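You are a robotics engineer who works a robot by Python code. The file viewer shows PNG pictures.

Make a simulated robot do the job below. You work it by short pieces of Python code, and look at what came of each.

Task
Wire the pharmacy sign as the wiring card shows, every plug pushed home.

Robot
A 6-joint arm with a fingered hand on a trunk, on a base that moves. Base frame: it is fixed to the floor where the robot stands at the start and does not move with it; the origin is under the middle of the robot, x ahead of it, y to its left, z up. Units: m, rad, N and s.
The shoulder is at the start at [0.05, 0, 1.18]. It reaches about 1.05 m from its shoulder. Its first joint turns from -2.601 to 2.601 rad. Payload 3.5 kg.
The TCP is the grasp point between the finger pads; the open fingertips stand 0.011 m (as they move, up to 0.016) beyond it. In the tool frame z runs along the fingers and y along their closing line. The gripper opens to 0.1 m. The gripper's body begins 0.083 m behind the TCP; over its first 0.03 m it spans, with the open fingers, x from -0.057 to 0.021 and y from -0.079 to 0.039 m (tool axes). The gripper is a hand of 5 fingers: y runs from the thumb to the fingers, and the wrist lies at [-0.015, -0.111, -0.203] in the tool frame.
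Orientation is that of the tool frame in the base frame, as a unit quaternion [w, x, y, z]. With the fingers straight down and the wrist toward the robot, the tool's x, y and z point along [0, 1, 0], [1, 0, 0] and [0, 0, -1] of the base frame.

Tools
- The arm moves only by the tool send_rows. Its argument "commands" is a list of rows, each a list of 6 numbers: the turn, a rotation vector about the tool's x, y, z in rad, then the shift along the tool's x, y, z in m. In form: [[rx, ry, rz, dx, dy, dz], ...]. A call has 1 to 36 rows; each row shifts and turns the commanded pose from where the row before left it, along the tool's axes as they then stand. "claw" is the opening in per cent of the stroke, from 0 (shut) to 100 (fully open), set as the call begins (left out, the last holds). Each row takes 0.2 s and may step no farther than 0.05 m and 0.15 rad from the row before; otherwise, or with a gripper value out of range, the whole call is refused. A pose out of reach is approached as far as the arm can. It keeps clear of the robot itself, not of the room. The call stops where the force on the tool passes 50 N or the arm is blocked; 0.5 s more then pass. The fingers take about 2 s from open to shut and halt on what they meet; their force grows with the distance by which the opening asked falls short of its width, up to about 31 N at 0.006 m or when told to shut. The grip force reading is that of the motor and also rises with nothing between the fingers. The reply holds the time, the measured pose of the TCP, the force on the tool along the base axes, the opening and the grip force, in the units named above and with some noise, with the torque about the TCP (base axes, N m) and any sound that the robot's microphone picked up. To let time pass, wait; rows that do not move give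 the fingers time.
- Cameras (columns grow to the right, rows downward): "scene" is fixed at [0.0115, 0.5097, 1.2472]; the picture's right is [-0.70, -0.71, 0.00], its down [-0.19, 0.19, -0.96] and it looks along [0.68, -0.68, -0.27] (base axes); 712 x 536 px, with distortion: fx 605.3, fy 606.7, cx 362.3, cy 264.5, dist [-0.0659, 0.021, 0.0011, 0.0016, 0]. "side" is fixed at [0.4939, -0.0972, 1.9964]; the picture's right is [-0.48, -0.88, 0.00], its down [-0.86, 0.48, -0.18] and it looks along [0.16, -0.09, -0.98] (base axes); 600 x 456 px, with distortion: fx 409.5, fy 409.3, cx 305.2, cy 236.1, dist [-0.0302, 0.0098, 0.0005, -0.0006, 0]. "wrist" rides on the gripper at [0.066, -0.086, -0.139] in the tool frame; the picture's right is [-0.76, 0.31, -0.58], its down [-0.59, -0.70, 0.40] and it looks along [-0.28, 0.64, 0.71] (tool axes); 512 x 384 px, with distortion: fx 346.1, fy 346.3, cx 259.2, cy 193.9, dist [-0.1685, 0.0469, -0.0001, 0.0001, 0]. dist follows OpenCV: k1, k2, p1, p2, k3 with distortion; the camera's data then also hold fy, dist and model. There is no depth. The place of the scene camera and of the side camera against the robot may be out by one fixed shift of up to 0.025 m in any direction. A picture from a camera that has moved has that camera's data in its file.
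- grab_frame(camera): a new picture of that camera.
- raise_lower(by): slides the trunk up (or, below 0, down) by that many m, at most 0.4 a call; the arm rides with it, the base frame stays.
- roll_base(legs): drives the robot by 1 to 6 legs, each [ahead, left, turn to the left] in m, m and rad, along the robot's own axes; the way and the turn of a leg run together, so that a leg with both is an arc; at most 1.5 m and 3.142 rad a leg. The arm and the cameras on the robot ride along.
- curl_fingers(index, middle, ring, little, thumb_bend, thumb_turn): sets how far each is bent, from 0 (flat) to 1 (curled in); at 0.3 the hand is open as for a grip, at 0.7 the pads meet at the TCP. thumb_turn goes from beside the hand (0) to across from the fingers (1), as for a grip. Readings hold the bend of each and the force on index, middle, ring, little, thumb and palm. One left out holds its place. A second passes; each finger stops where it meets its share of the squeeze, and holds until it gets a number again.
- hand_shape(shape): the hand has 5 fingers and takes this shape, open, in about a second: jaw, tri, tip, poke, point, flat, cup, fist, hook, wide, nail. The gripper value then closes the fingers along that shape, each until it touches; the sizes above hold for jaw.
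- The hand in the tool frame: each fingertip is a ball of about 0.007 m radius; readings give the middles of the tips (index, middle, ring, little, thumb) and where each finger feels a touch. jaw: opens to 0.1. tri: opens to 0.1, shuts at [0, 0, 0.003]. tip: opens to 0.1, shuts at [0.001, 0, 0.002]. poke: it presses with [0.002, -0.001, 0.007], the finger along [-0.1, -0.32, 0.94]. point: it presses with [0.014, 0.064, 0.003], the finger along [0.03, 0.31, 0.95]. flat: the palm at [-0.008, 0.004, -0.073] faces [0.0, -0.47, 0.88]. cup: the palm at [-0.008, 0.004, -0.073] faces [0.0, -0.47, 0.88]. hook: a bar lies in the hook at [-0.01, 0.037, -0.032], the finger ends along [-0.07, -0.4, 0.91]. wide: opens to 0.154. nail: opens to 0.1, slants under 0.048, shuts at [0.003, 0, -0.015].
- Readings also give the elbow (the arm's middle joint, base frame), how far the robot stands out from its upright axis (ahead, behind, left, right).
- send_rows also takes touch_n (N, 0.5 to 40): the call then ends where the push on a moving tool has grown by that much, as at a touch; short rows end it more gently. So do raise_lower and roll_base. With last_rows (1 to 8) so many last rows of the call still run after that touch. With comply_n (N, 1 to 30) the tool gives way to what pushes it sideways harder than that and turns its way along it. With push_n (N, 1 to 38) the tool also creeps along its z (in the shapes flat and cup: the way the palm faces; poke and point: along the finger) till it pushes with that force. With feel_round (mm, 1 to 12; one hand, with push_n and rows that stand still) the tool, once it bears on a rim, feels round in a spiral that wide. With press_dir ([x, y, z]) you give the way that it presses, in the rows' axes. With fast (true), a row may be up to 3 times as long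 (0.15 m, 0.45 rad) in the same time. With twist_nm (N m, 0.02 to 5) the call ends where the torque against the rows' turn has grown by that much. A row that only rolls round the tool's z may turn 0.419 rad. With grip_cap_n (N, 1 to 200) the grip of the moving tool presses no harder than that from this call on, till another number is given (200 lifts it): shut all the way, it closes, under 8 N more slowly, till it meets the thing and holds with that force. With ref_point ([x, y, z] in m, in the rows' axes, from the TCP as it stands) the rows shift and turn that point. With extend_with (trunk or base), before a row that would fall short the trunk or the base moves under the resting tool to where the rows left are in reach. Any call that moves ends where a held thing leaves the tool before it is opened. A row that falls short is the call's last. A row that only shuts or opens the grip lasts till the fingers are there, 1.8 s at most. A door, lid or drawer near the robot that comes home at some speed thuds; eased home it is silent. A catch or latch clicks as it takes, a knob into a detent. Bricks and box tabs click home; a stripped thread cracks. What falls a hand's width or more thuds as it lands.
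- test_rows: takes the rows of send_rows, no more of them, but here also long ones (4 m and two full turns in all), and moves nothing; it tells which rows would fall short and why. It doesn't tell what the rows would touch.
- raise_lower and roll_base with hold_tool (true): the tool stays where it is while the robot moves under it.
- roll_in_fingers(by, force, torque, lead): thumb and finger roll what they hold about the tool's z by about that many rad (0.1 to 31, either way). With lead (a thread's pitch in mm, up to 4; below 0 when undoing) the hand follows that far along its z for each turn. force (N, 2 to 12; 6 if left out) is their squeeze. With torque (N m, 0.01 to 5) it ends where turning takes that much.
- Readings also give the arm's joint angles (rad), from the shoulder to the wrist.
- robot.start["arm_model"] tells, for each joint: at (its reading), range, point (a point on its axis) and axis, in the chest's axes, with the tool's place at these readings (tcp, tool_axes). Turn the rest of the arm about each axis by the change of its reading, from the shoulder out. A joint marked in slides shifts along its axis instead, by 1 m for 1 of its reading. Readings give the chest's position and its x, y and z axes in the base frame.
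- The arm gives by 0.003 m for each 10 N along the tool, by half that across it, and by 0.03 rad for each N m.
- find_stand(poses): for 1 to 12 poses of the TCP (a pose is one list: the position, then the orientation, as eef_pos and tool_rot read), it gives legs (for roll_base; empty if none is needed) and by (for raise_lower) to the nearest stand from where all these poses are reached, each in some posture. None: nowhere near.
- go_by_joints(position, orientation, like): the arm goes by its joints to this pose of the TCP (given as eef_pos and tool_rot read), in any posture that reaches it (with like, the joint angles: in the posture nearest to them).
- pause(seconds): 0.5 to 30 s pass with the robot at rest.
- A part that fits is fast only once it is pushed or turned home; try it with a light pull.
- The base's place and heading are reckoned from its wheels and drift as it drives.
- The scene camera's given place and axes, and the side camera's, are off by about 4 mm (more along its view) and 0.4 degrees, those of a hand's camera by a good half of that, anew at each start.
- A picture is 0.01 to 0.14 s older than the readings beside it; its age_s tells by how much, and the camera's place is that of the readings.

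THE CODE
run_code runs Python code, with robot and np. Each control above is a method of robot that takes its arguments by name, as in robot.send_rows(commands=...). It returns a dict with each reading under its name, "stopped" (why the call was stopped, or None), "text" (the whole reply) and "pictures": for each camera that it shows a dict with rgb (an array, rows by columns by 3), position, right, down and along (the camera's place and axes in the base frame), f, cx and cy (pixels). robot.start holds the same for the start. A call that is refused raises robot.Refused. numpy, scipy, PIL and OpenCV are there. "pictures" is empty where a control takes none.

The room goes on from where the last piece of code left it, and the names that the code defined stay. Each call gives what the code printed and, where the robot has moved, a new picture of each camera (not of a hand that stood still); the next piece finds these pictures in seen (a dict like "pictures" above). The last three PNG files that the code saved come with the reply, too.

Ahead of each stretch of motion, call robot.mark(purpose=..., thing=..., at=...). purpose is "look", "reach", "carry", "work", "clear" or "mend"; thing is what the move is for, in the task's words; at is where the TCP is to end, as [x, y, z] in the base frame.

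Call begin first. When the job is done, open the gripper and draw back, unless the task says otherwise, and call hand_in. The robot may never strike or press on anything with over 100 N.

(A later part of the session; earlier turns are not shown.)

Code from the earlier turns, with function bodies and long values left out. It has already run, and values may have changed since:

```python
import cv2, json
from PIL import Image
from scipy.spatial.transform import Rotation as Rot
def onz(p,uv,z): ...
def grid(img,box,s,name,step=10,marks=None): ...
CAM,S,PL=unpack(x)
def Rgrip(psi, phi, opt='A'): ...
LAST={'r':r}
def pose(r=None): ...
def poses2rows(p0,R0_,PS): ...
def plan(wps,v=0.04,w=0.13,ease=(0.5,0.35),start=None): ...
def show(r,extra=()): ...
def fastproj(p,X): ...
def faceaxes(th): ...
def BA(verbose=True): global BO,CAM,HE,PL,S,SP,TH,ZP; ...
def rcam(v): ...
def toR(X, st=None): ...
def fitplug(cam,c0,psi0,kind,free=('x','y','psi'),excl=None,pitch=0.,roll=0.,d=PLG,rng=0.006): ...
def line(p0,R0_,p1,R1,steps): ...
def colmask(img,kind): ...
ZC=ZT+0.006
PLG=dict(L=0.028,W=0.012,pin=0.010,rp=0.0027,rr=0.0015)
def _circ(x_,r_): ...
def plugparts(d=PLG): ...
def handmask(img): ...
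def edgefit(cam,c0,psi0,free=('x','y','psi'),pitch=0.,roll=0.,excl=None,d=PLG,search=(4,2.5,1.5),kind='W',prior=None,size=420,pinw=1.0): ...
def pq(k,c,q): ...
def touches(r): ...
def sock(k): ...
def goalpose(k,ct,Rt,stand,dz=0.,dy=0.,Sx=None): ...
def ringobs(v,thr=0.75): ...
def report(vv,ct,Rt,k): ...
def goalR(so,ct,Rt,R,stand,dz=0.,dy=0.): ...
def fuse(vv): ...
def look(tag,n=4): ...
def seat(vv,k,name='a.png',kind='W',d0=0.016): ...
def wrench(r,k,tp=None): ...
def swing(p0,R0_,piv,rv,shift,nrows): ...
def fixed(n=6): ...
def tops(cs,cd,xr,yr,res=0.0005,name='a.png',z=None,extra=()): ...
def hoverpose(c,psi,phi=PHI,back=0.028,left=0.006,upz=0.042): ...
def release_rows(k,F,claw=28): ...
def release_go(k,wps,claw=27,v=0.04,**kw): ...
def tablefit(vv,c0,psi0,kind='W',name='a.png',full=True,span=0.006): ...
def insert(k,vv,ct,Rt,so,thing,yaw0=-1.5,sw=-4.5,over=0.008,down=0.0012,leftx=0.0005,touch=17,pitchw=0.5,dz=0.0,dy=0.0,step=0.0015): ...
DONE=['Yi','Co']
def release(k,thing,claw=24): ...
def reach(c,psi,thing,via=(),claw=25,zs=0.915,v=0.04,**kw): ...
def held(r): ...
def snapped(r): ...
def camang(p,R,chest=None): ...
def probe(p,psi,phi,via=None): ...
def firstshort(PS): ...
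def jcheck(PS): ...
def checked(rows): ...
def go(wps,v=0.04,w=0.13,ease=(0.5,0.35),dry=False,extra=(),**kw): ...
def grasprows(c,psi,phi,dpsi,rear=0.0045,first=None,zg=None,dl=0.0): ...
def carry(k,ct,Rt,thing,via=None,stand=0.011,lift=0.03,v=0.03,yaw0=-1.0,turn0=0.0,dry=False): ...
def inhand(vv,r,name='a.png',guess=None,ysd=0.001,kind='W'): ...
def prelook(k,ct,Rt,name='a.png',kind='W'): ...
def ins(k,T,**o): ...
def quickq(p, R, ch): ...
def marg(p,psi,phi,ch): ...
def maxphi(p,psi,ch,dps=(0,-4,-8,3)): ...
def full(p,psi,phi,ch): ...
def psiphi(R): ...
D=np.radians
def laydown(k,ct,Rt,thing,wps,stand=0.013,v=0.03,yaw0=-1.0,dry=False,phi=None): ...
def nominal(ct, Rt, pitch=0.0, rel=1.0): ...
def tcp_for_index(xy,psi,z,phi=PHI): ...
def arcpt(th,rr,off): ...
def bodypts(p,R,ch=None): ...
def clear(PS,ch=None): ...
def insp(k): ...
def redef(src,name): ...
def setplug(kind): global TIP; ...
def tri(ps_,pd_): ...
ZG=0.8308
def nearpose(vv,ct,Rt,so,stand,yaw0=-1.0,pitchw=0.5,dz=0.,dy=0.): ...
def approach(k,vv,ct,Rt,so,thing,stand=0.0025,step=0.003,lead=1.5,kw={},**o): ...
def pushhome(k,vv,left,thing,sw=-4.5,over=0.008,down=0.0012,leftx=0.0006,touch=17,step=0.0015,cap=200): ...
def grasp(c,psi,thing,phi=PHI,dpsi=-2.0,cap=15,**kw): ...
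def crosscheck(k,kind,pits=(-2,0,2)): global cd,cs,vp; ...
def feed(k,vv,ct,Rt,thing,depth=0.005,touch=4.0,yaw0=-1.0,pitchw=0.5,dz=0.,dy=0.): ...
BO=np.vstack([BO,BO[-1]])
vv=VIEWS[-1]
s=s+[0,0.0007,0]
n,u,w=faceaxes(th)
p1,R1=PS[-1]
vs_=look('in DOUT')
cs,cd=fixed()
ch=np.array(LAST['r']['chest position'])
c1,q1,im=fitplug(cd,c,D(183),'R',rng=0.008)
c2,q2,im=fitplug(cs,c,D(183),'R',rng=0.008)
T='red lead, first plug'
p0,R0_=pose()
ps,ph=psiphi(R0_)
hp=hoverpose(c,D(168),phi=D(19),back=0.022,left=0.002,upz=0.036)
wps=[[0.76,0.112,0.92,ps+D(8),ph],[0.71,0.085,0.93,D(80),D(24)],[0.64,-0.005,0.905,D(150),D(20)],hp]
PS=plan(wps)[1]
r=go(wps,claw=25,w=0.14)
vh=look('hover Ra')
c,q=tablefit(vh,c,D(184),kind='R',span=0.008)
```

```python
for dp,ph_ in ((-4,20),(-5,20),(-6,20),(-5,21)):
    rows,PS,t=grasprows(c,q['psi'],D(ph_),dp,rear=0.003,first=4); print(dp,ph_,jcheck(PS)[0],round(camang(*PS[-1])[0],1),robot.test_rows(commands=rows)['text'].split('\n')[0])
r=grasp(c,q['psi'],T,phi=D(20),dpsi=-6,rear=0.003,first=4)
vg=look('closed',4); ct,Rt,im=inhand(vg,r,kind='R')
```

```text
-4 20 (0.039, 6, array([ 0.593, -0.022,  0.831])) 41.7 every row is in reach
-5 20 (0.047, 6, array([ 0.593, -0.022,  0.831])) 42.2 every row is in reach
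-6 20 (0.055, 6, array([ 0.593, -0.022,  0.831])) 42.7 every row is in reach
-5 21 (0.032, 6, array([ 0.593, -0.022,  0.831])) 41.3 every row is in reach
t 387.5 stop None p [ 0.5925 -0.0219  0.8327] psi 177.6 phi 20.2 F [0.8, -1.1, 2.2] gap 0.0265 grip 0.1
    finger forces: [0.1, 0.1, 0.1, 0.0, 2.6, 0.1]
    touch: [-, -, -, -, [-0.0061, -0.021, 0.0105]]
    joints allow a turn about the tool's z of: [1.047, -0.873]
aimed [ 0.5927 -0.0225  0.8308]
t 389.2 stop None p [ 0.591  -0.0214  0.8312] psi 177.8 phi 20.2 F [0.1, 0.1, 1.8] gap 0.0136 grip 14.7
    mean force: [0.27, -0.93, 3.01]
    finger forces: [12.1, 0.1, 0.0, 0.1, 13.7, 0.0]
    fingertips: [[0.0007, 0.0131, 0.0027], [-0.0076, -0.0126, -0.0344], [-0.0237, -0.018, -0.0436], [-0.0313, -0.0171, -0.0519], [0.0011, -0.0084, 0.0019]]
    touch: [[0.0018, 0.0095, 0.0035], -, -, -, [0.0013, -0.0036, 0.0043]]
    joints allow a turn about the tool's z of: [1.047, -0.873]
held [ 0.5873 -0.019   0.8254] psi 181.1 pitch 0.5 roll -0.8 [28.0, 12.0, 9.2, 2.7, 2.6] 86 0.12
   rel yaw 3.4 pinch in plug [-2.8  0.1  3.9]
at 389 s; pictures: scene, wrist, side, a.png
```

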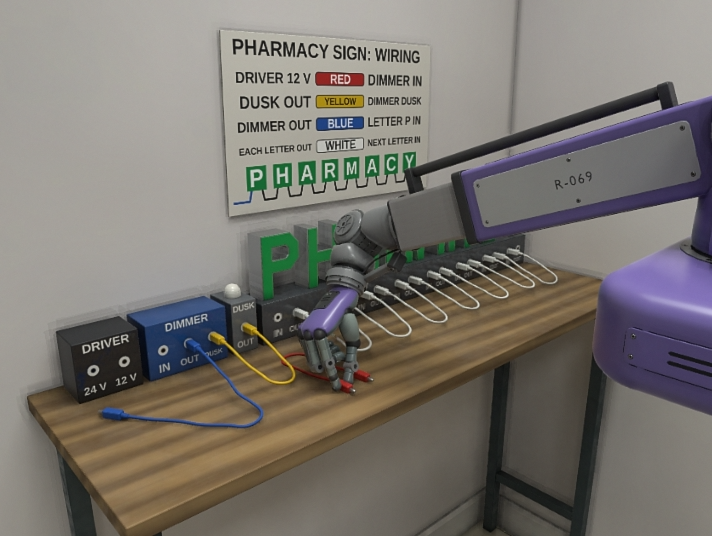

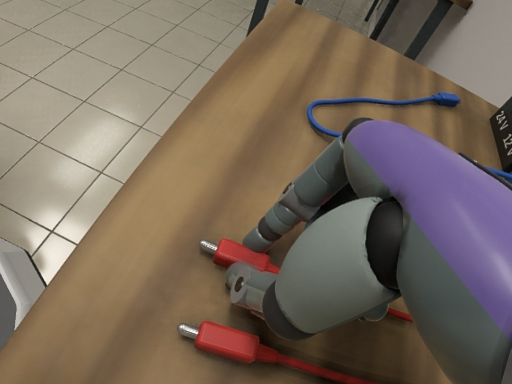

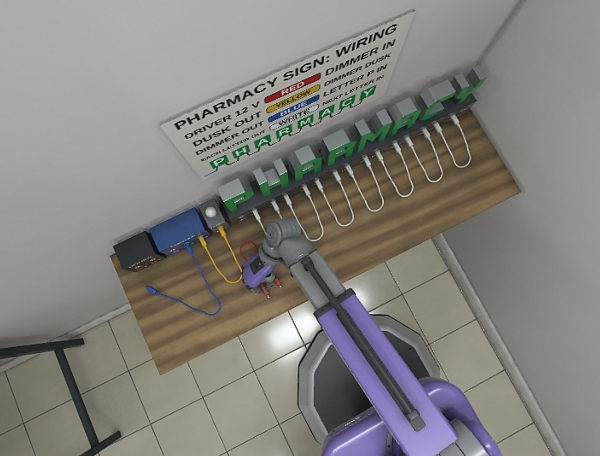

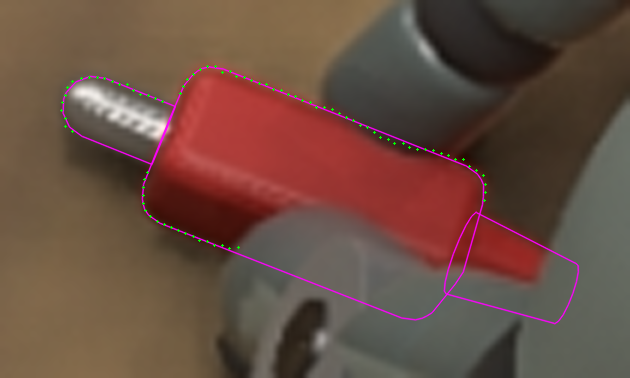

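```python
ctn,Rtn=nominal(ct,Rt,rel=0,pitch=4.5); p0,R0_=pose(); ps,ph=psiphi(R0_); ps=ps%(2*np.pi); sy=sock('DIN')[0][1]
wps=[[p0[0]+0.003,p0[1]-0.001,0.875,ps-D(8),ph-D(1)],[0.612,-0.025,1.02,D(143),D(17)],[0.645,0.0,1.165,D(122),D(17)],[0.705,0.17,1.155,D(62),D(17)],[0.738,sy+0.092,1.118,D(-3),D(17)]]
rows,PS=plan(wps,v=0.038,w=0.14,ease=(0.3,0.3)); print(len(rows),jcheck(PS),clear(PS),robot.test_rows(commands=rows[:36])['text'].split('\n')[0])
for p,R in PS[::2]:
    a_=psiphi(R)[0]; print(p.round(3),round(np.degrees(a_)),round(camang(p,R)[0]),'free',(p+[-0.08*np.cos(a_),-0.08*np.sin(a_),-0.275]).round(3))
so=sock('DIN')
for ph_ in (17,15,13):
    R=Rgrip(D(-9),D(ph_)); p=goalR(so,ctn,Rtn,R,-0.012); print(ph_,p,clear([(p,R)]),full(p,-9,ph_,ch))
```

```text
26 ((-0.009, 2, array([ 0.621, -0.017,  1.059])), array([-0.78,  1.69,  0.  ,  0.29, -0.68, -1.96,  2.32]), 0.22) (0.0991, 'cam', 25) would fall short: row 7 (row 7: joint 3 at its end (1 is at the shoulder); short by 0.012 m and 0.035 rad; another posture of the arm reaches the last pose; with extend_with the robot looks for a place from which the rows are in reach)
[ 0.592 -0.022  0.847] 175 43 free [ 0.672 -0.029  0.572]
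[ 0.599 -0.023  0.911] 163 46 free [ 0.675 -0.046  0.636]
[ 0.608 -0.023  0.986] 149 52 free [ 0.677 -0.064  0.711]
[ 0.621 -0.017  1.059] 137 61 free [ 0.68  -0.072  0.784]
[0.639 0.001 1.128] 125 73 free [ 0.685 -0.065  0.853]
[0.657 0.038 1.155] 109 93 free [ 0.683 -0.037  0.88 ]
[0.674 0.082 1.16 ] 93 113 free [0.678 0.002 0.885]
[0.688 0.121 1.156] 77 132 free [0.671 0.043 0.881]
[0.7   0.152 1.151] 62 144 free [0.662 0.082 0.876]
[0.711 0.179 1.144] 46 147 free [0.655 0.122 0.869]
[0.72  0.202 1.136] 30 139 free [0.651 0.162 0.861]
[0.729 0.222 1.127] 14 127 free [0.651 0.203 0.852]
[0.736 0.238 1.12 ] 0 116 free [0.656 0.238 0.845]
17 [0.7898 0.1555 0.8711] (0.0031, 'hand', 0) (array([-0.64,  1.37,  0.  ,  0.29, -0.63, -1.68,  2.5 ]), 122)
15 [0.79   0.1555 0.8721] (0.0015, 'hand', 0) (array([-0.63,  1.38,  0.  ,  0.3 , -0.61, -1.7 ,  2.47]), 122)
13 [0.7903 0.1554 0.873 ] (0.0016, 'hand', 0) (array([-0.63,  1.38,  0.  ,  0.3 , -0.59, -1.72,  2.44]), 122)
at 389 s; pictures: scene, wrist, side
```

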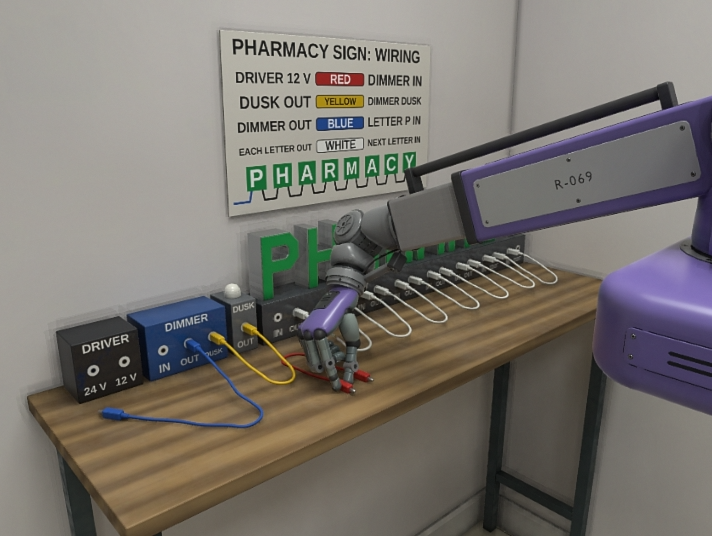

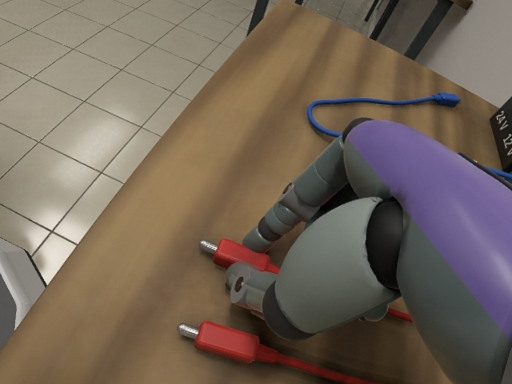

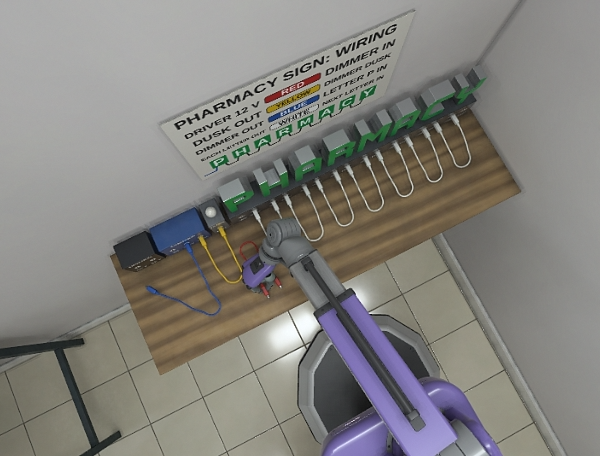

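```python
wps=[[p0[0]+0.006,p0[1]-0.001,0.875,ps-D(8),ph-D(1)],[0.638,-0.02,1.02,D(146),D(17)],[0.665,0.005,1.165,D(124),D(17)],[0.71,0.17,1.155,D(62),D(18)],[0.738,sy+0.092,1.118,D(0),D(18)]]
rows,PS=plan(wps,v=0.038,w=0.14,ease=(0.3,0.3)); jc=jcheck(PS); tx=robot.test_rows(commands=rows[:36])['text'].split('\n')[0]; print(len(rows),jc,clear(PS),tx)
assert jc[0][0]>0.02 and tx.startswith('every')
pg,_,_=goalpose('DIN',ctn,Rtn,0.013)
robot.mark(purpose='carry',thing=T,at=[float(a) for a in pg])
r=go(wps,v=0.038,w=0.14,ease=(0.3,0.3),extra=('fingertips','finger forces','touch'),claw=0,grip_cap_n=25)
ft=np.array(r['fingertips'])
if abs(ft[0,0]-ft[4,0])<0.0045 and min(r['finger forces'][0],r['finger forces'][4])>5 and not r['stopped']:
    r=laydown('DIN',ctn,Rtn,T,[[0.740,sy+0.088,1.07],[0.728,sy+0.048,0.97]],v=0.03,phi=D(16.5),stand=0.012)
    vp,ct,Rt,so=prelook('DIN',ctn,Rtn,kind='R')
```

```text
26 ((0.058, 6, array([ 0.593, -0.022,  0.846])), array([-0.78,  1.69,  0.  ,  0.28, -0.69, -1.92,  2.29]), 0.22) (0.1054, 'hand', 3) every row is in reach
t 395.0 stop None p [0.7387 0.2404 1.1175] psi 0.2 phi 17.8 F [-0.5, -0.8, 0.6] gap 0.0023 grip 11.5
    finger forces: [11.8, 0.1, 0.0, 0.0, 11.8, 0.1]
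    fingertips: [[0.0031, 0.0106, 0.0027], [-0.0086, -0.0157, -0.05], [-0.0235, -0.0186, -0.057], [-0.0325, -0.0166, -0.0641], [-0.001, -0.0101, 0.0039]]
    touch: [[0.0014, 0.007, 0.0031], -, -, -, [0.0008, -0.0049, 0.0031]]
    joints allow a turn about the tool's z of: [0.175, -4.712]
t 398.1 stop None p [0.7673 0.1547 0.8706] psi -3.6 phi 16.7 F [0.2, -0.6, 0.7] gap 0.0042 grip 11.3
    finger forces: [11.8, 0.0, 0.0, 0.0, 11.8, 0.1]
    fingertips: [[0.0009, 0.012, 0.0035], [-0.0086, -0.0157, -0.05], [-0.0235, -0.0186, -0.057], [-0.0326, -0.0162, -0.0631], [0.0003, -0.0094, 0.0024]]
    touch: [[0.0009, 0.0076, 0.003], -, -, -, [0.0014, -0.0039, 0.0033]]
    joints allow a turn about the tool's z of: [0.698, -1.92]
held [0.7734 0.1528 0.8642] psi -3.9 pitch 0.0 roll -6.8 [28.0, 12.0, 9.2, 2.7, 2.6] 98 0.13
   rel yaw -0.4 pinch in plug [-3.6 -0.4  4.8]
socket not seen
tip - socket: ahead -9.0 left 0.9 up -0.7 mm; axis yaw -1.6 pitch 0.0
at 398 s; pictures: scene, wrist, side, a.png
```

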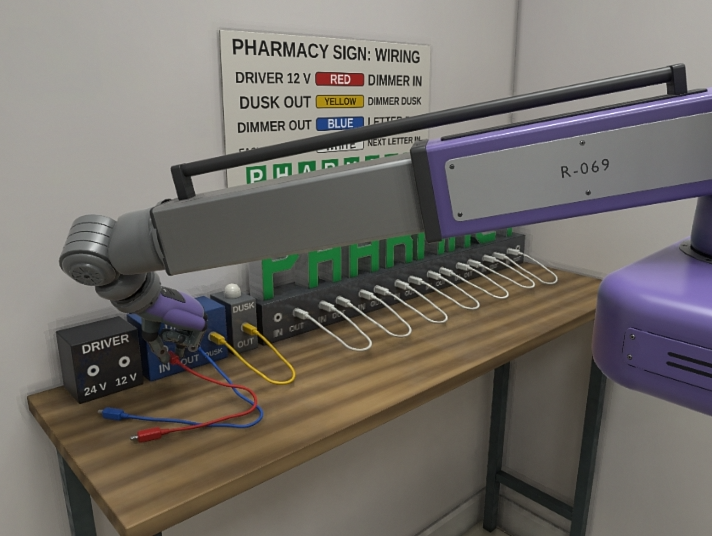

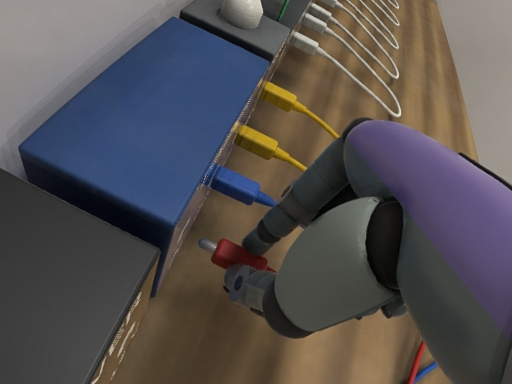

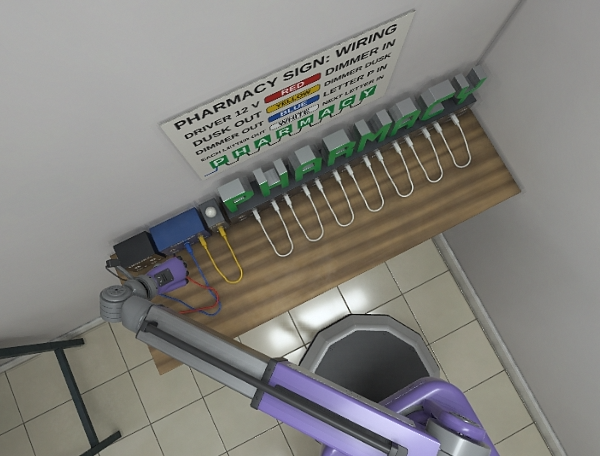

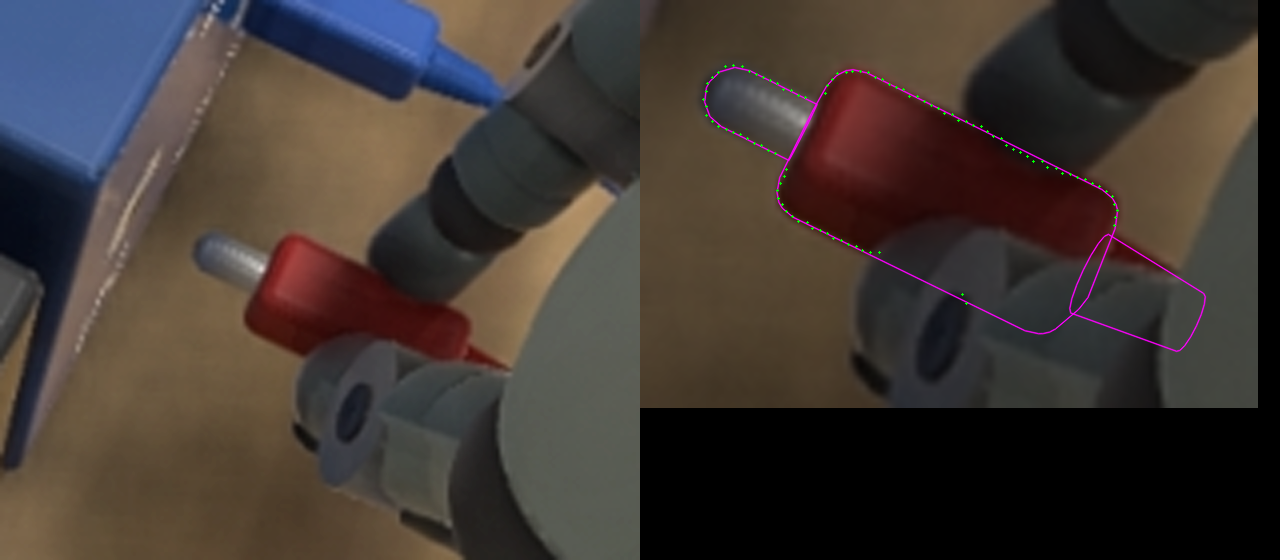

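```python
cc=crosscheck('DIN','R',pits=(-1,1,3)); cam=rcam(vp); s,th=sock('DIN'); n,u,w=faceaxes(th)
g=vp['rgb'].astype(float).mean(2); box=(172,212,196,246); sub=g[box[1]:box[3],box[0]:box[2]]; hp_=sub-cv2.medianBlur(g.astype(np.uint8),7)[box[1]:box[3],box[0]:box[2]]
Y,X=np.mgrid[box[1]:box[3],box[0]:box[2]]; ax=np.array([-46,86.]); ax/=np.linalg.norm(ax); a_=(X-183.3)*ax[0]+(Y-228.3)*ax[1]; b_=-(X-183.3)*ax[1]+(Y-228.3)*ax[0]
wgt=np.clip(hp_-4,0,None)*(abs(b_)<2.5)*(abs(a_)<16); cen=np.array([(wgt*X).sum(),(wgt*Y).sum()])/wgt.sum()
print('centroid',cen,'model',fastproj(cam,s[None])[0],((onz(cam,cen,s[2])[0]-s)*1000).round(1))
big=np.ascontiguousarray(np.clip(cv2.resize(vp['rgb'][200:265,160:225],None,fx=12,fy=12,interpolation=cv2.INTER_CUBIC)*1.4,0,255).astype(np.uint8)); an=np.linspace(0,2*np.pi,40)
cv2.polylines(big,[((fastproj(cam,s+0.008*(np.outer(np.cos(an),u)+np.outer(np.sin(an),w)))-[160,200]+.5)*12).astype(np.int32)],True,(0,255,0),1)
cv2.drawMarker(big,tuple(((cen-[160,200]+.5)*12).astype(int).tolist()),(255,0,255),cv2.MARKER_CROSS,11,1); Image.fromarray(big).save('a.png')
```

```text
-1 yaw -2.3 roll -6.2 tip [-9.   0.6 -1.2] 98 0.148 [0.7733 0.1528 0.8641]
1 yaw -1.2 roll -6.4 tip [-9.   1.1 -0.4] 98 0.131 [0.7733 0.1527 0.8641]
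3 yaw -0.1 roll -6.8 tip [-9.   1.5  0.4] 97 0.173 [0.7734 0.1527 0.8641]
centroid [183.228  229.6239] model [184.1402 231.1815] [ 0.8 -0.6  0. ]
at 398 s; pictures: c.png, a.png
```

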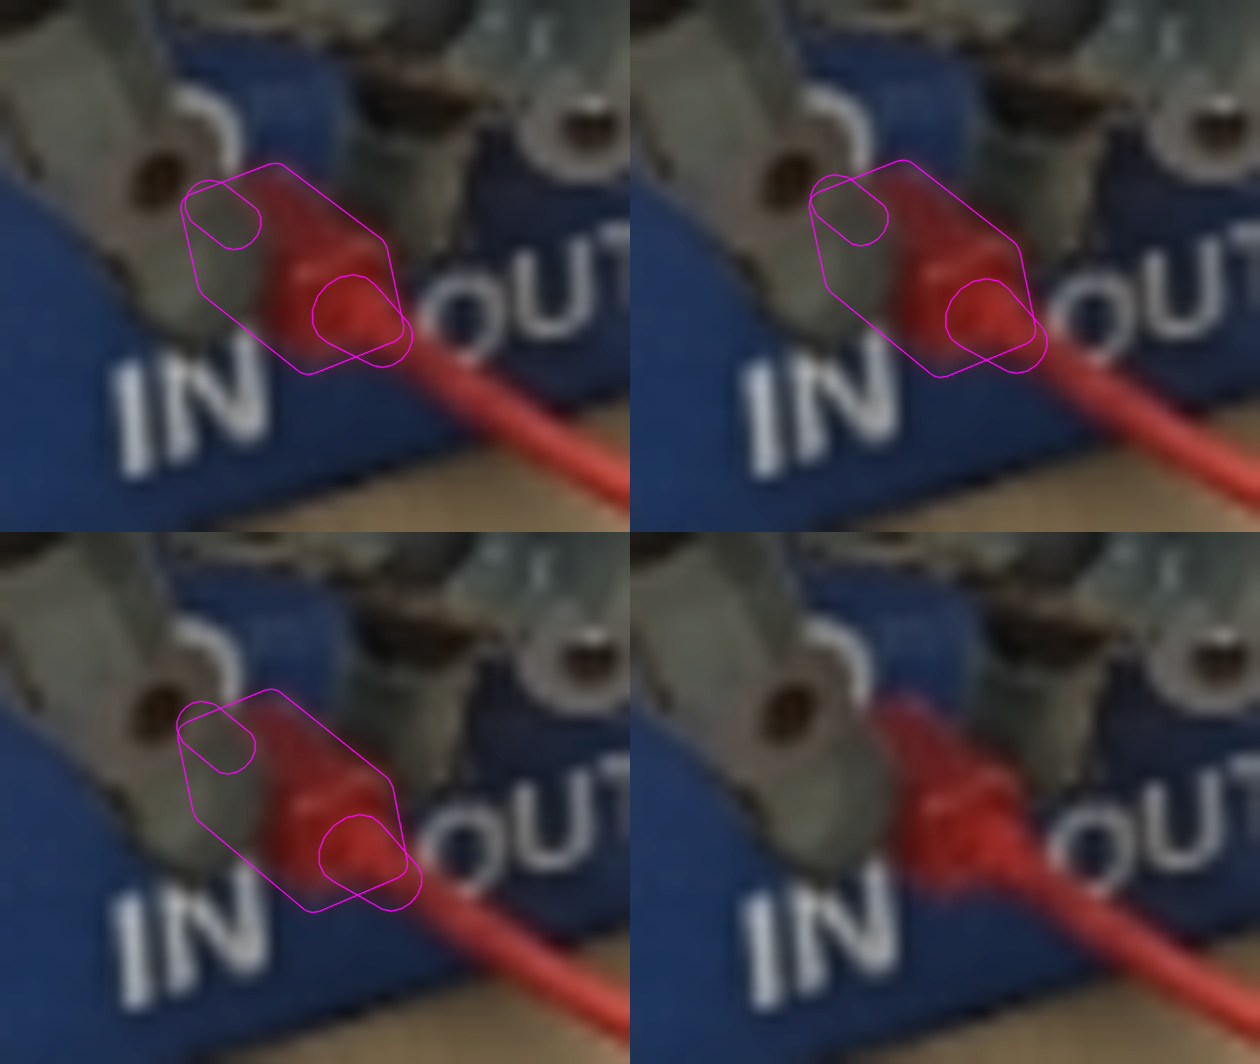

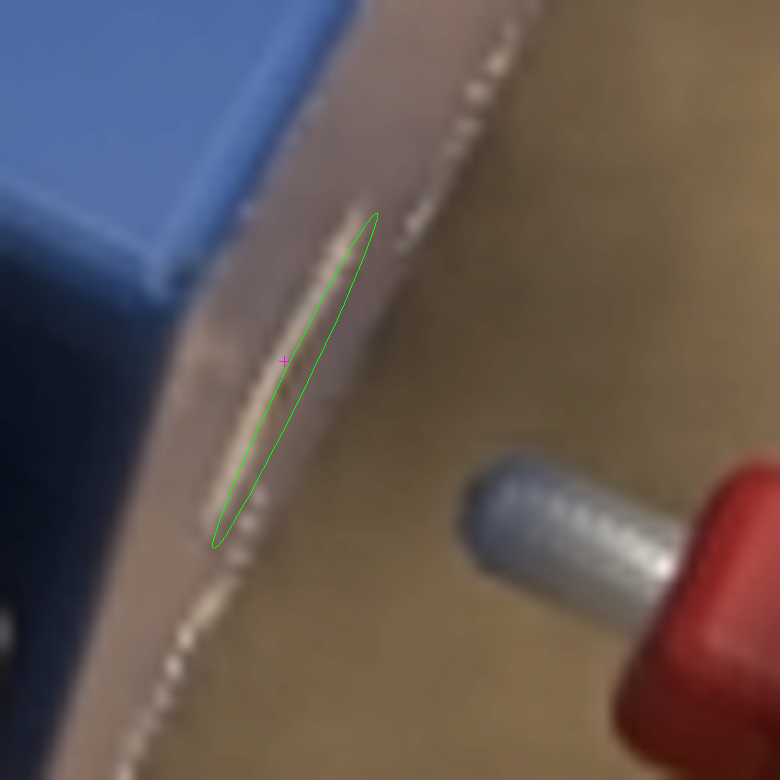

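```python
vp['rings']['DIN']=np.array([183.6,229.9]); ct,Rt=cc[1]
def pushhome(k,vv,left,thing,sw=-4.5,over=0.008,down=0.0012,leftx=0.0006,touch=17,step=0.0015,cap=200,pitch=0.0):
    s,th=sock(k); n,u,w=faceaxes(th); p0,R0_=vv['pose']; tot=left+over; N=int(np.ceil(tot/step)); PS=[]
    for d in np.arange(1,N+1)*tot/N:
        f=d/tot; g=min(1,f*1.25); Dm=Rot.from_rotvec((w*np.radians(sw)+u*np.radians(pitch))*g).as_matrix(); pp=p0+n*d; piv=s+n*max(0,d-left*f)
        PS.append((piv+Dm@(pp-piv)-w*down*g-u*leftx*g,Dm@R0_))
    robot.mark(purpose='work',thing=thing,at=[float(a) for a in p0+n*left])
    r=show(robot.send_rows(commands=poses2rows(p0,R0_,PS),touch_n=touch,claw=0,grip_cap_n=cap),('fingertips','finger forces','touch')); wrench(r,k)
    if snapped(r): DONE.append(k)
    vs_=look('in '+k); grid(vs_['rgb'],(180,200,300,300),5,'b.png'); return r
r,v2,got=feed('DIN',vp,ct,Rt,T,depth=0.0048,yaw0=-1.5,pitchw=-0.5,dz=0.0001)
if got>0.0026 and abs(r['ft_force'][0])<4.5: r=pushhome('DIN',v2,PLG['pin']-got,T,sw=-5.5,over=0.0072,pitch=1.0,leftx=0.0009)
else: grid(v2['rgb'],(170,200,290,300),6,'b.png')
del vp['rings']['DIN']
```

```text
socket seen - model [ 0.5 -0.6  0. ]
tip - socket: ahead -9.5 left 1.6 up -0.4 mm; axis yaw -1.2 pitch 1.0
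t 400.8 stop stopped in row 9: the force on the tool changed by as much as was asked; the commanded pose now lies on the row's line, as far along as the tool got p [0.7792 0.1529 0.8719] psi -3.4 phi 17.0 F [-1.5, -0.6, 0.4] gap 0.0046 grip 22.4
    finger forces: [20.7, 0.0, 0.0, 0.1, 20.4, 0.0]
    fingertips: [[0.0009, 0.012, 0.0035], [-0.0085, -0.016, -0.0486], [-0.0235, -0.0186, -0.057], [-0.0326, -0.0162, -0.0631], [0.0015, -0.0079, 0.0034]]
    touch: [[0.0002, 0.0076, 0.0029], -, -, -, [0.0004, -0.0041, 0.0029]]
    joints allow a turn about the tool's z of: [0.698, -1.92]
    stopped in row 9: the force on the tool changed by as much as was asked; the commanded pose now lies on the row's line, as far along as the tool got
depth 2.4 F [-1.5, -0.6, 0.4]
at 401 s; pictures: scene, wrist, side, b.png
```

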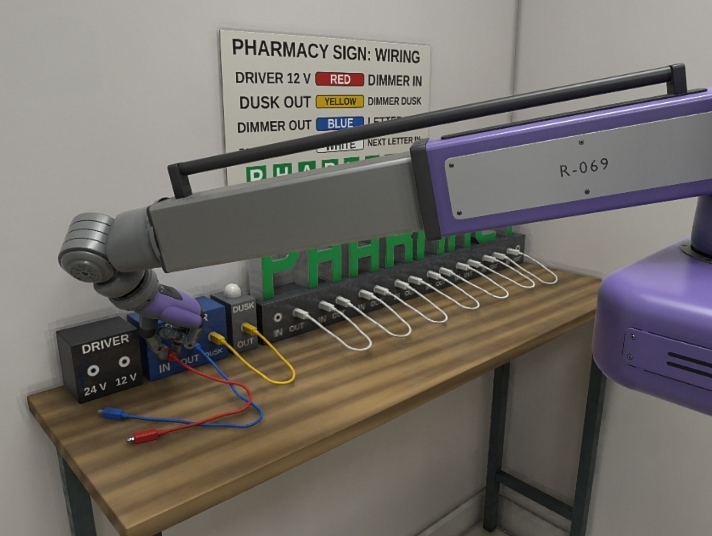

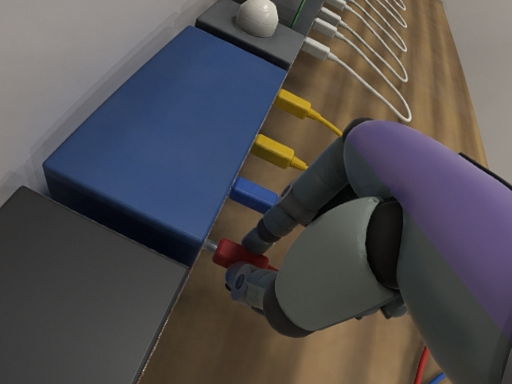

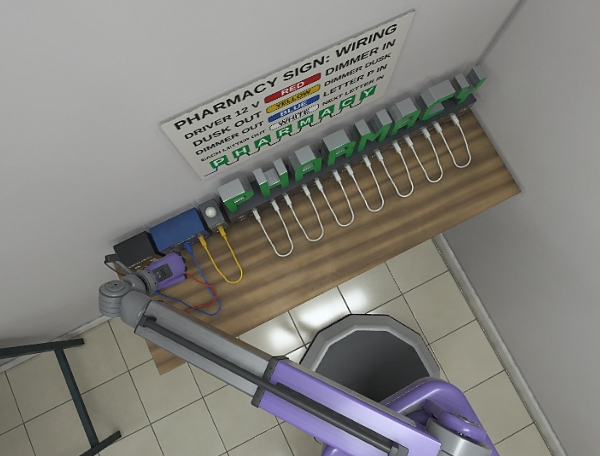

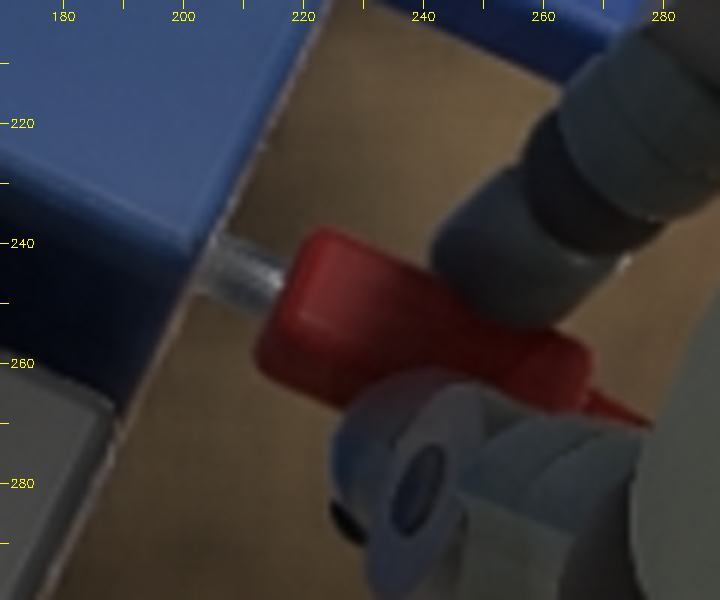

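```python
r=pushhome('DIN',v2,PLG['pin']-0.0026,T,sw=-5.5,over=0.0075,pitch=1.0,leftx=0.0009); print(DONE)
```

```text
t 403.2 stop None p [0.7904 0.1554 0.8711] psi -9.4 phi 18.2 F [-11.2, -1.3, 1.0] gap 0.0052 grip 30.8
    finger forces: [28.5, 0.1, 0.0, 0.0, 27.3, 0.0]
    fingertips: [[0.0012, 0.0144, 0.0028], [-0.0085, -0.0161, -0.0505], [-0.0235, -0.0186, -0.057], [-0.0326, -0.0162, -0.0631], [-0.0016, -0.0054, 0.0024]]
    touch: [[-0.0003, 0.0105, 0.0025], -, -, -, [-0.0003, -0.0017, 0.0024]]
    joints allow a turn about the tool's z of: [0.524, -2.094]
    heard: snap
on tool: F(n,left,up) [-11.1  -1.7   1. ] M at mouth [-0.005 -0.035  0.011]
['Yi', 'Co', 'Ci', 'A2o', 'A2i', 'Mo', 'Mi', 'Ro', 'Ri', 'A1o', 'A1i', 'Ho', 'KOUT', 'DDUSK', 'Hi', 'Po', 'DOUT', 'DIN']
at 403 s; pictures: scene, wrist, side, b.png
```

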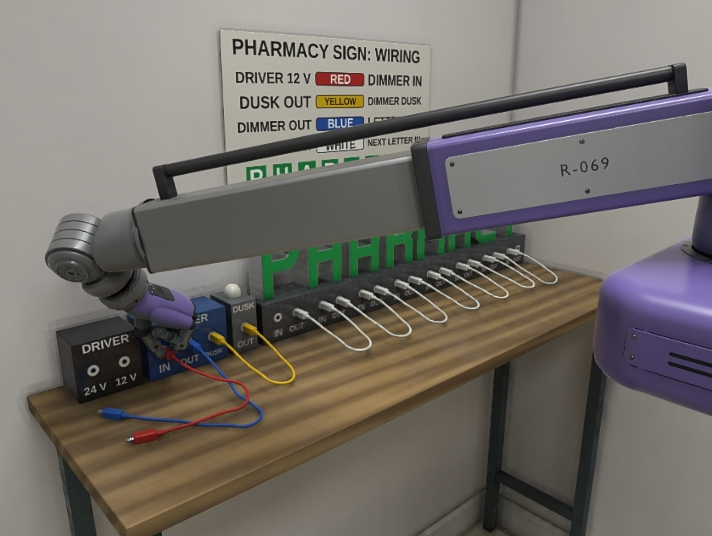

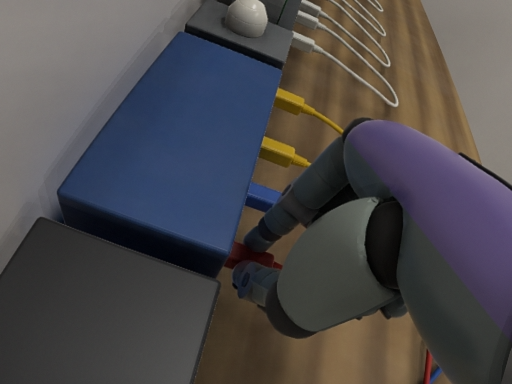

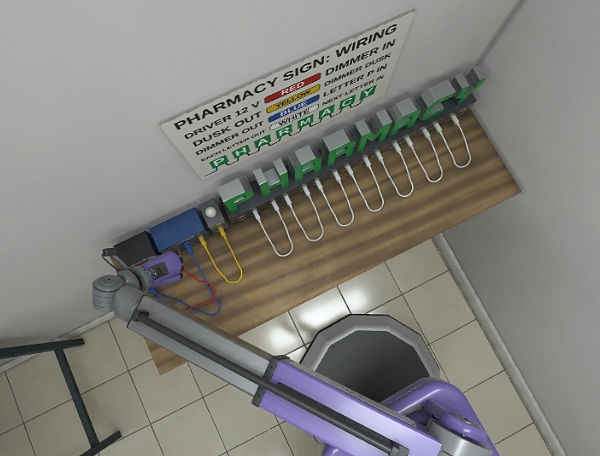

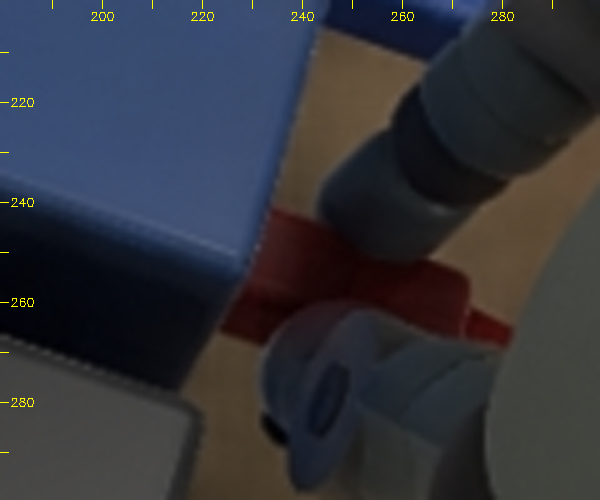

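```python
r=release('DIN',T,claw=22)
cs,cd=fixed(); tops(cs,cd,(0.54,0.80),(0.33,0.04)); grid(cs['rgb'],(90,340,290,460),5,'b.png')
c0=onz(cs,np.array([147.,436.]),ZC)[0]; c2,q2,im=fitplug(cs,c0,D(80),'R',rng=0.008); print(c2,np.degrees(q2['psi']))
```

```text
t 404.7 stop None p [0.7828 0.1504 0.8863] psi -9.1 phi 18.3 F [-0.4, 0.0, 0.7] gap 0.0223 grip 0.1
    finger forces: [0.0, 0.0, 0.0, 0.1, 0.0, 0.0]
    joints allow a turn about the tool's z of: [0.524, -2.094]
[0.661  0.2522 0.8268] 71.74512145929506
at 405 s; pictures: scene, wrist, side, a.png, b.png
```

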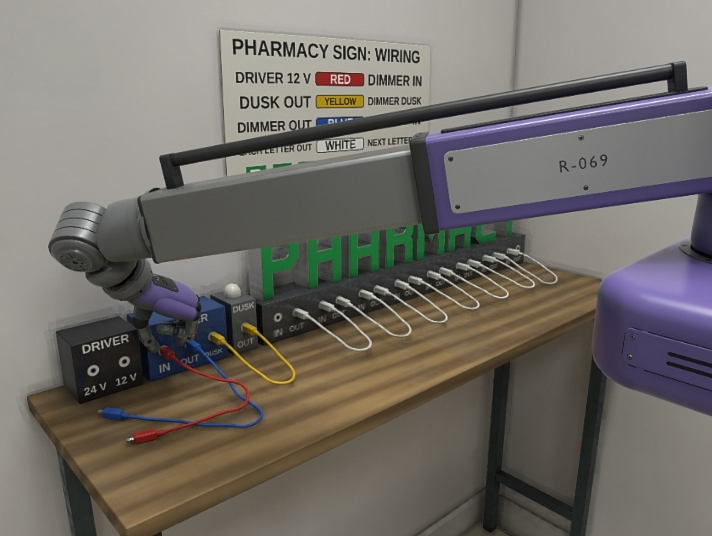

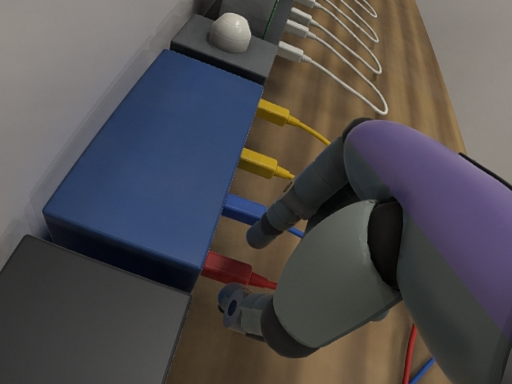

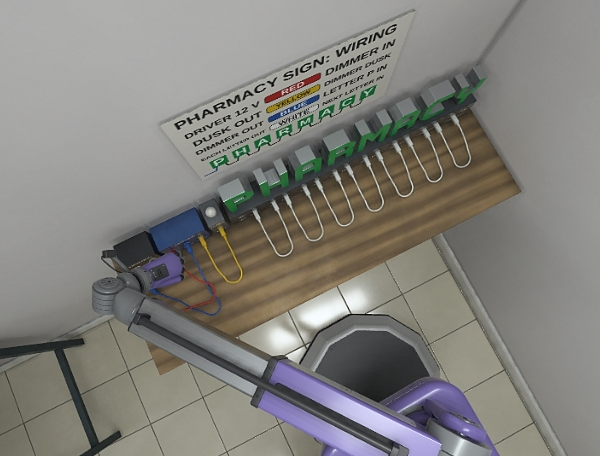

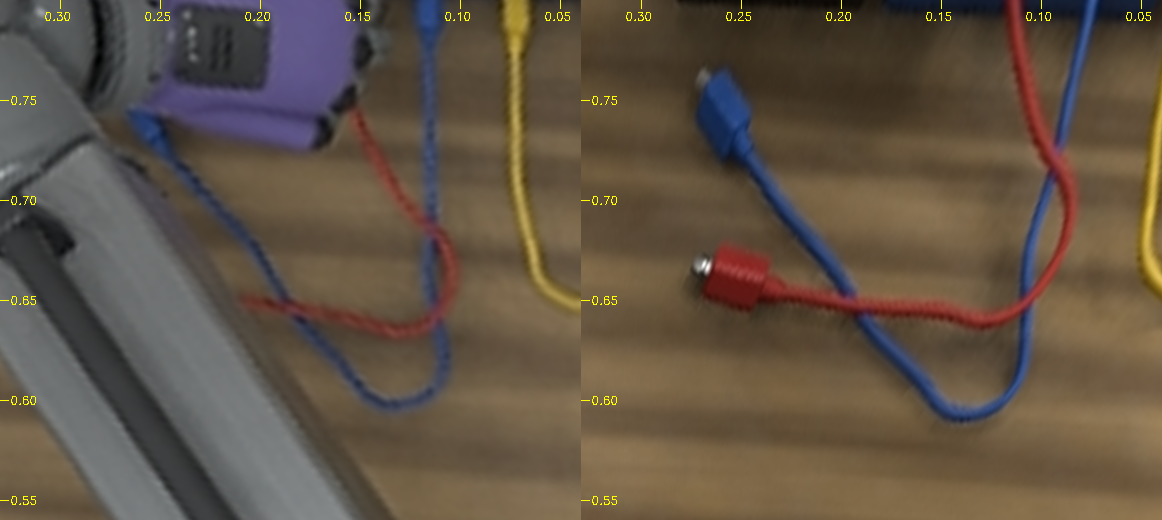

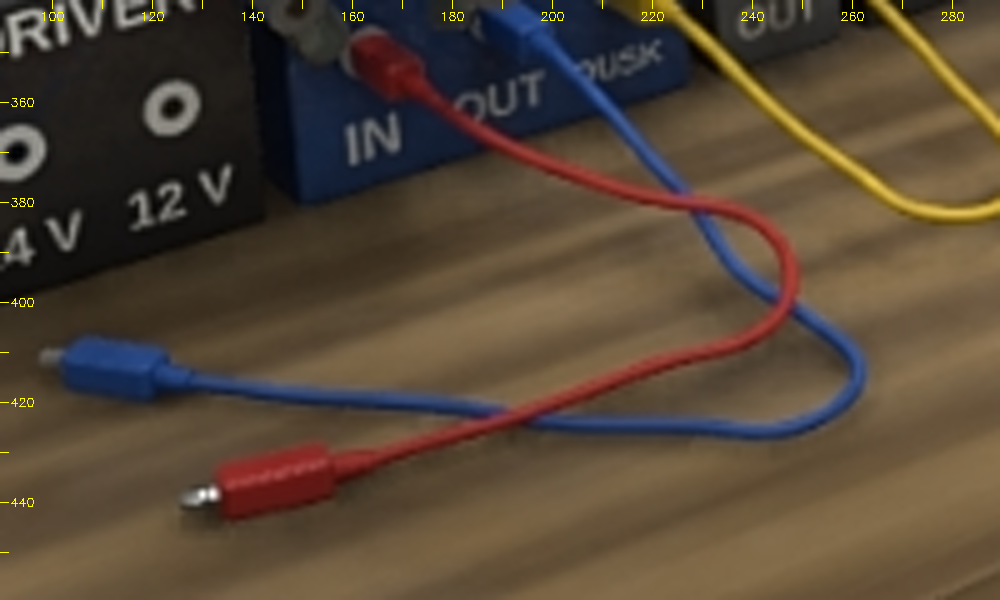

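```python
T='red lead, second plug'
c=np.array([0.661,0.2522,ZC]); hp=hoverpose(c,D(70),phi=D(27),back=0.022,left=0.002,upz=0.04)
p0,R0_=pose(); ps,ph=psiphi(R0_)
wps=[[0.756,0.157,0.918,ps+D(5),ph+D(2)],[0.688,0.205,0.915,D(52),D(26)],hp]
PS=plan(wps)[1]; print(clear(PS),jcheck(PS)); assert jcheck(PS)[0][0]>0
robot.mark(purpose='reach',thing=T,at=[float(c[0]),float(c[1]),ZG])
r=go(wps,claw=25)
vh=look('hover Rb'); BA(False); print(BO[-1],list(vh['rings'])); c,q=tablefit(vh,c,D(72),kind='R',span=0.008)
ch=np.array(LAST['r']['chest position']); s,th=sock('12V')
for ps_ in (-6,-10,-14): print(ps_,full([s[0]-0.011,s[1]+0.008,0.871],ps_,27,ch))
```

```text
(0.0443, 'hand', 0) ((0.299, 2, array([0.65 , 0.227, 0.872])), array([-0.73,  1.25,  0.  ,  0.06, -0.63, -0.65,  1.63]), 0.11)
t 407.6 stop None p [0.6479 0.2282 0.8735] psi 70.0 phi 26.8 F [-0.5, 0.0, -0.5] gap 0.0235 grip 0.1
    joints allow a turn about the tool's z of: [2.094, -0.524]
[ 0.0002 -0.0019 -0.0009] ['24V', '12V']
table [0.6605 0.2526 0.8264] psi 71.8 pitch -0.0 roll -1.6 [28.0, 12.0, 9.2, 2.7, 2.6] 100 0.13
-6 (array([-0.73,  1.35,  0.  ,  0.31, -0.74, -1.61,  2.63]), 120)
-10 (array([-0.72,  1.36,  0.  ,  0.32, -0.72, -1.66,  2.68]), 116)
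-14 (array([-0.72,  1.36,  0.  ,  0.33, -0.7 , -1.7 ,  2.73]), 112)
at 408 s; pictures: scene, wrist, side, a.png
```

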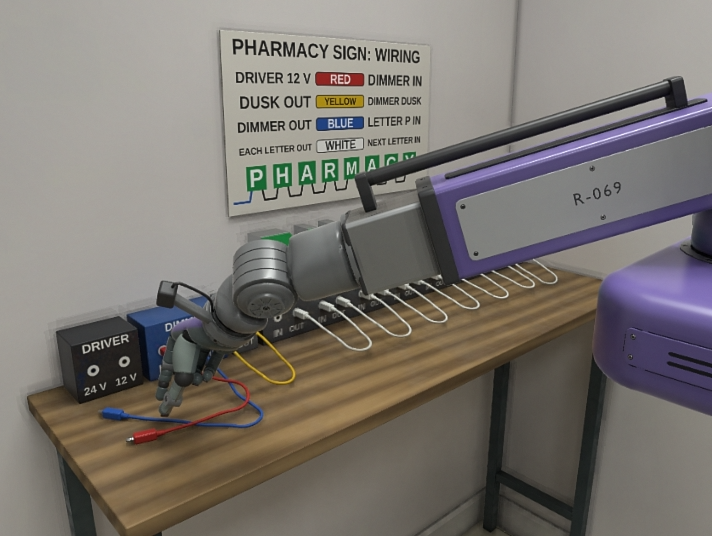

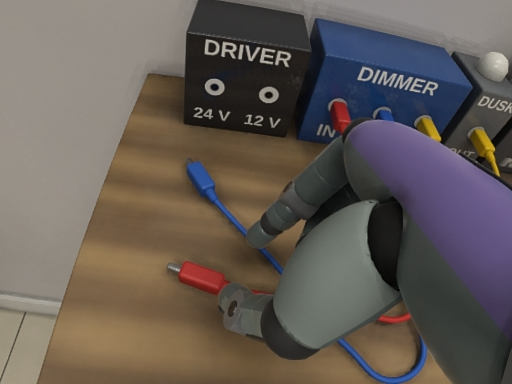

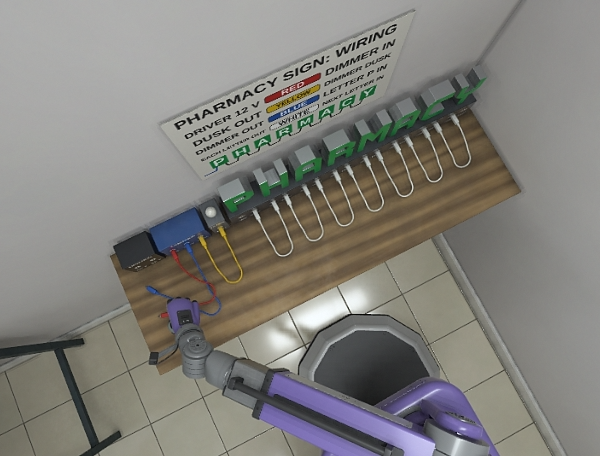

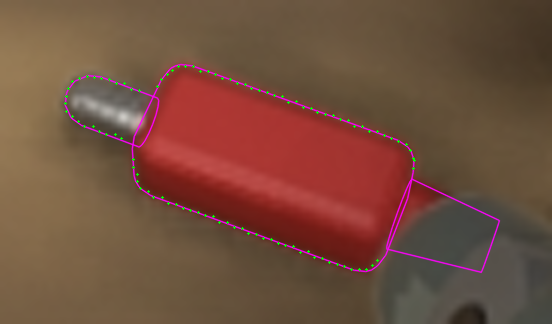

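```python
r=grasp(c,q['psi'],T,phi=D(28),dpsi=-1,rear=0.003)
vg=look('closed',4); ct,Rt,im=inhand(vg,r,kind='R')
```

```text
t 408.9 stop None p [0.6556 0.2465 0.8336] psi 70.8 phi 28.3 F [-0.2, -0.6, 3.7] gap 0.0239 grip 0.1
    finger forces: [0.0, 0.0, 0.1, 0.0, 3.2, 0.1]
    touch: [-, -, -, -, [-0.0048, -0.0192, 0.0112]]
    joints allow a turn about the tool's z of: [2.094, -0.524]
aimed [0.6573 0.2479 0.8308]
t 411.5 stop None p [0.6574 0.2472 0.831 ] psi 70.8 phi 28.3 F [0.0, -0.4, 2.2] gap 0.0092 grip 6.4
    mean force: [-1.11, 0.27, 3.1]
    finger forces: [5.9, 0.0, 0.0, 0.0, 7.6, 0.0]
    fingertips: [[0.0009, 0.0165, 0.0029], [-0.009, -0.0129, -0.036], [-0.0233, -0.0173, -0.047], [-0.0321, -0.0164, -0.0568], [0.0025, -0.0067, 0.0022]]
    touch: [[0.0013, 0.0126, 0.0032], -, -, -, [0.0016, -0.0025, 0.0046]]
    joints allow a turn about the tool's z of: [2.094, -0.524]
held [0.6651 0.2536 0.8258] psi 76.9 pitch 3.0 roll -0.0 [28.0, 12.0, 9.2, 2.7, 2.6] 95 0.12
   rel yaw 6.0 pinch in plug [-4.4  0.5  3.7]
at 411 s; pictures: scene, wrist, side, a.png
```

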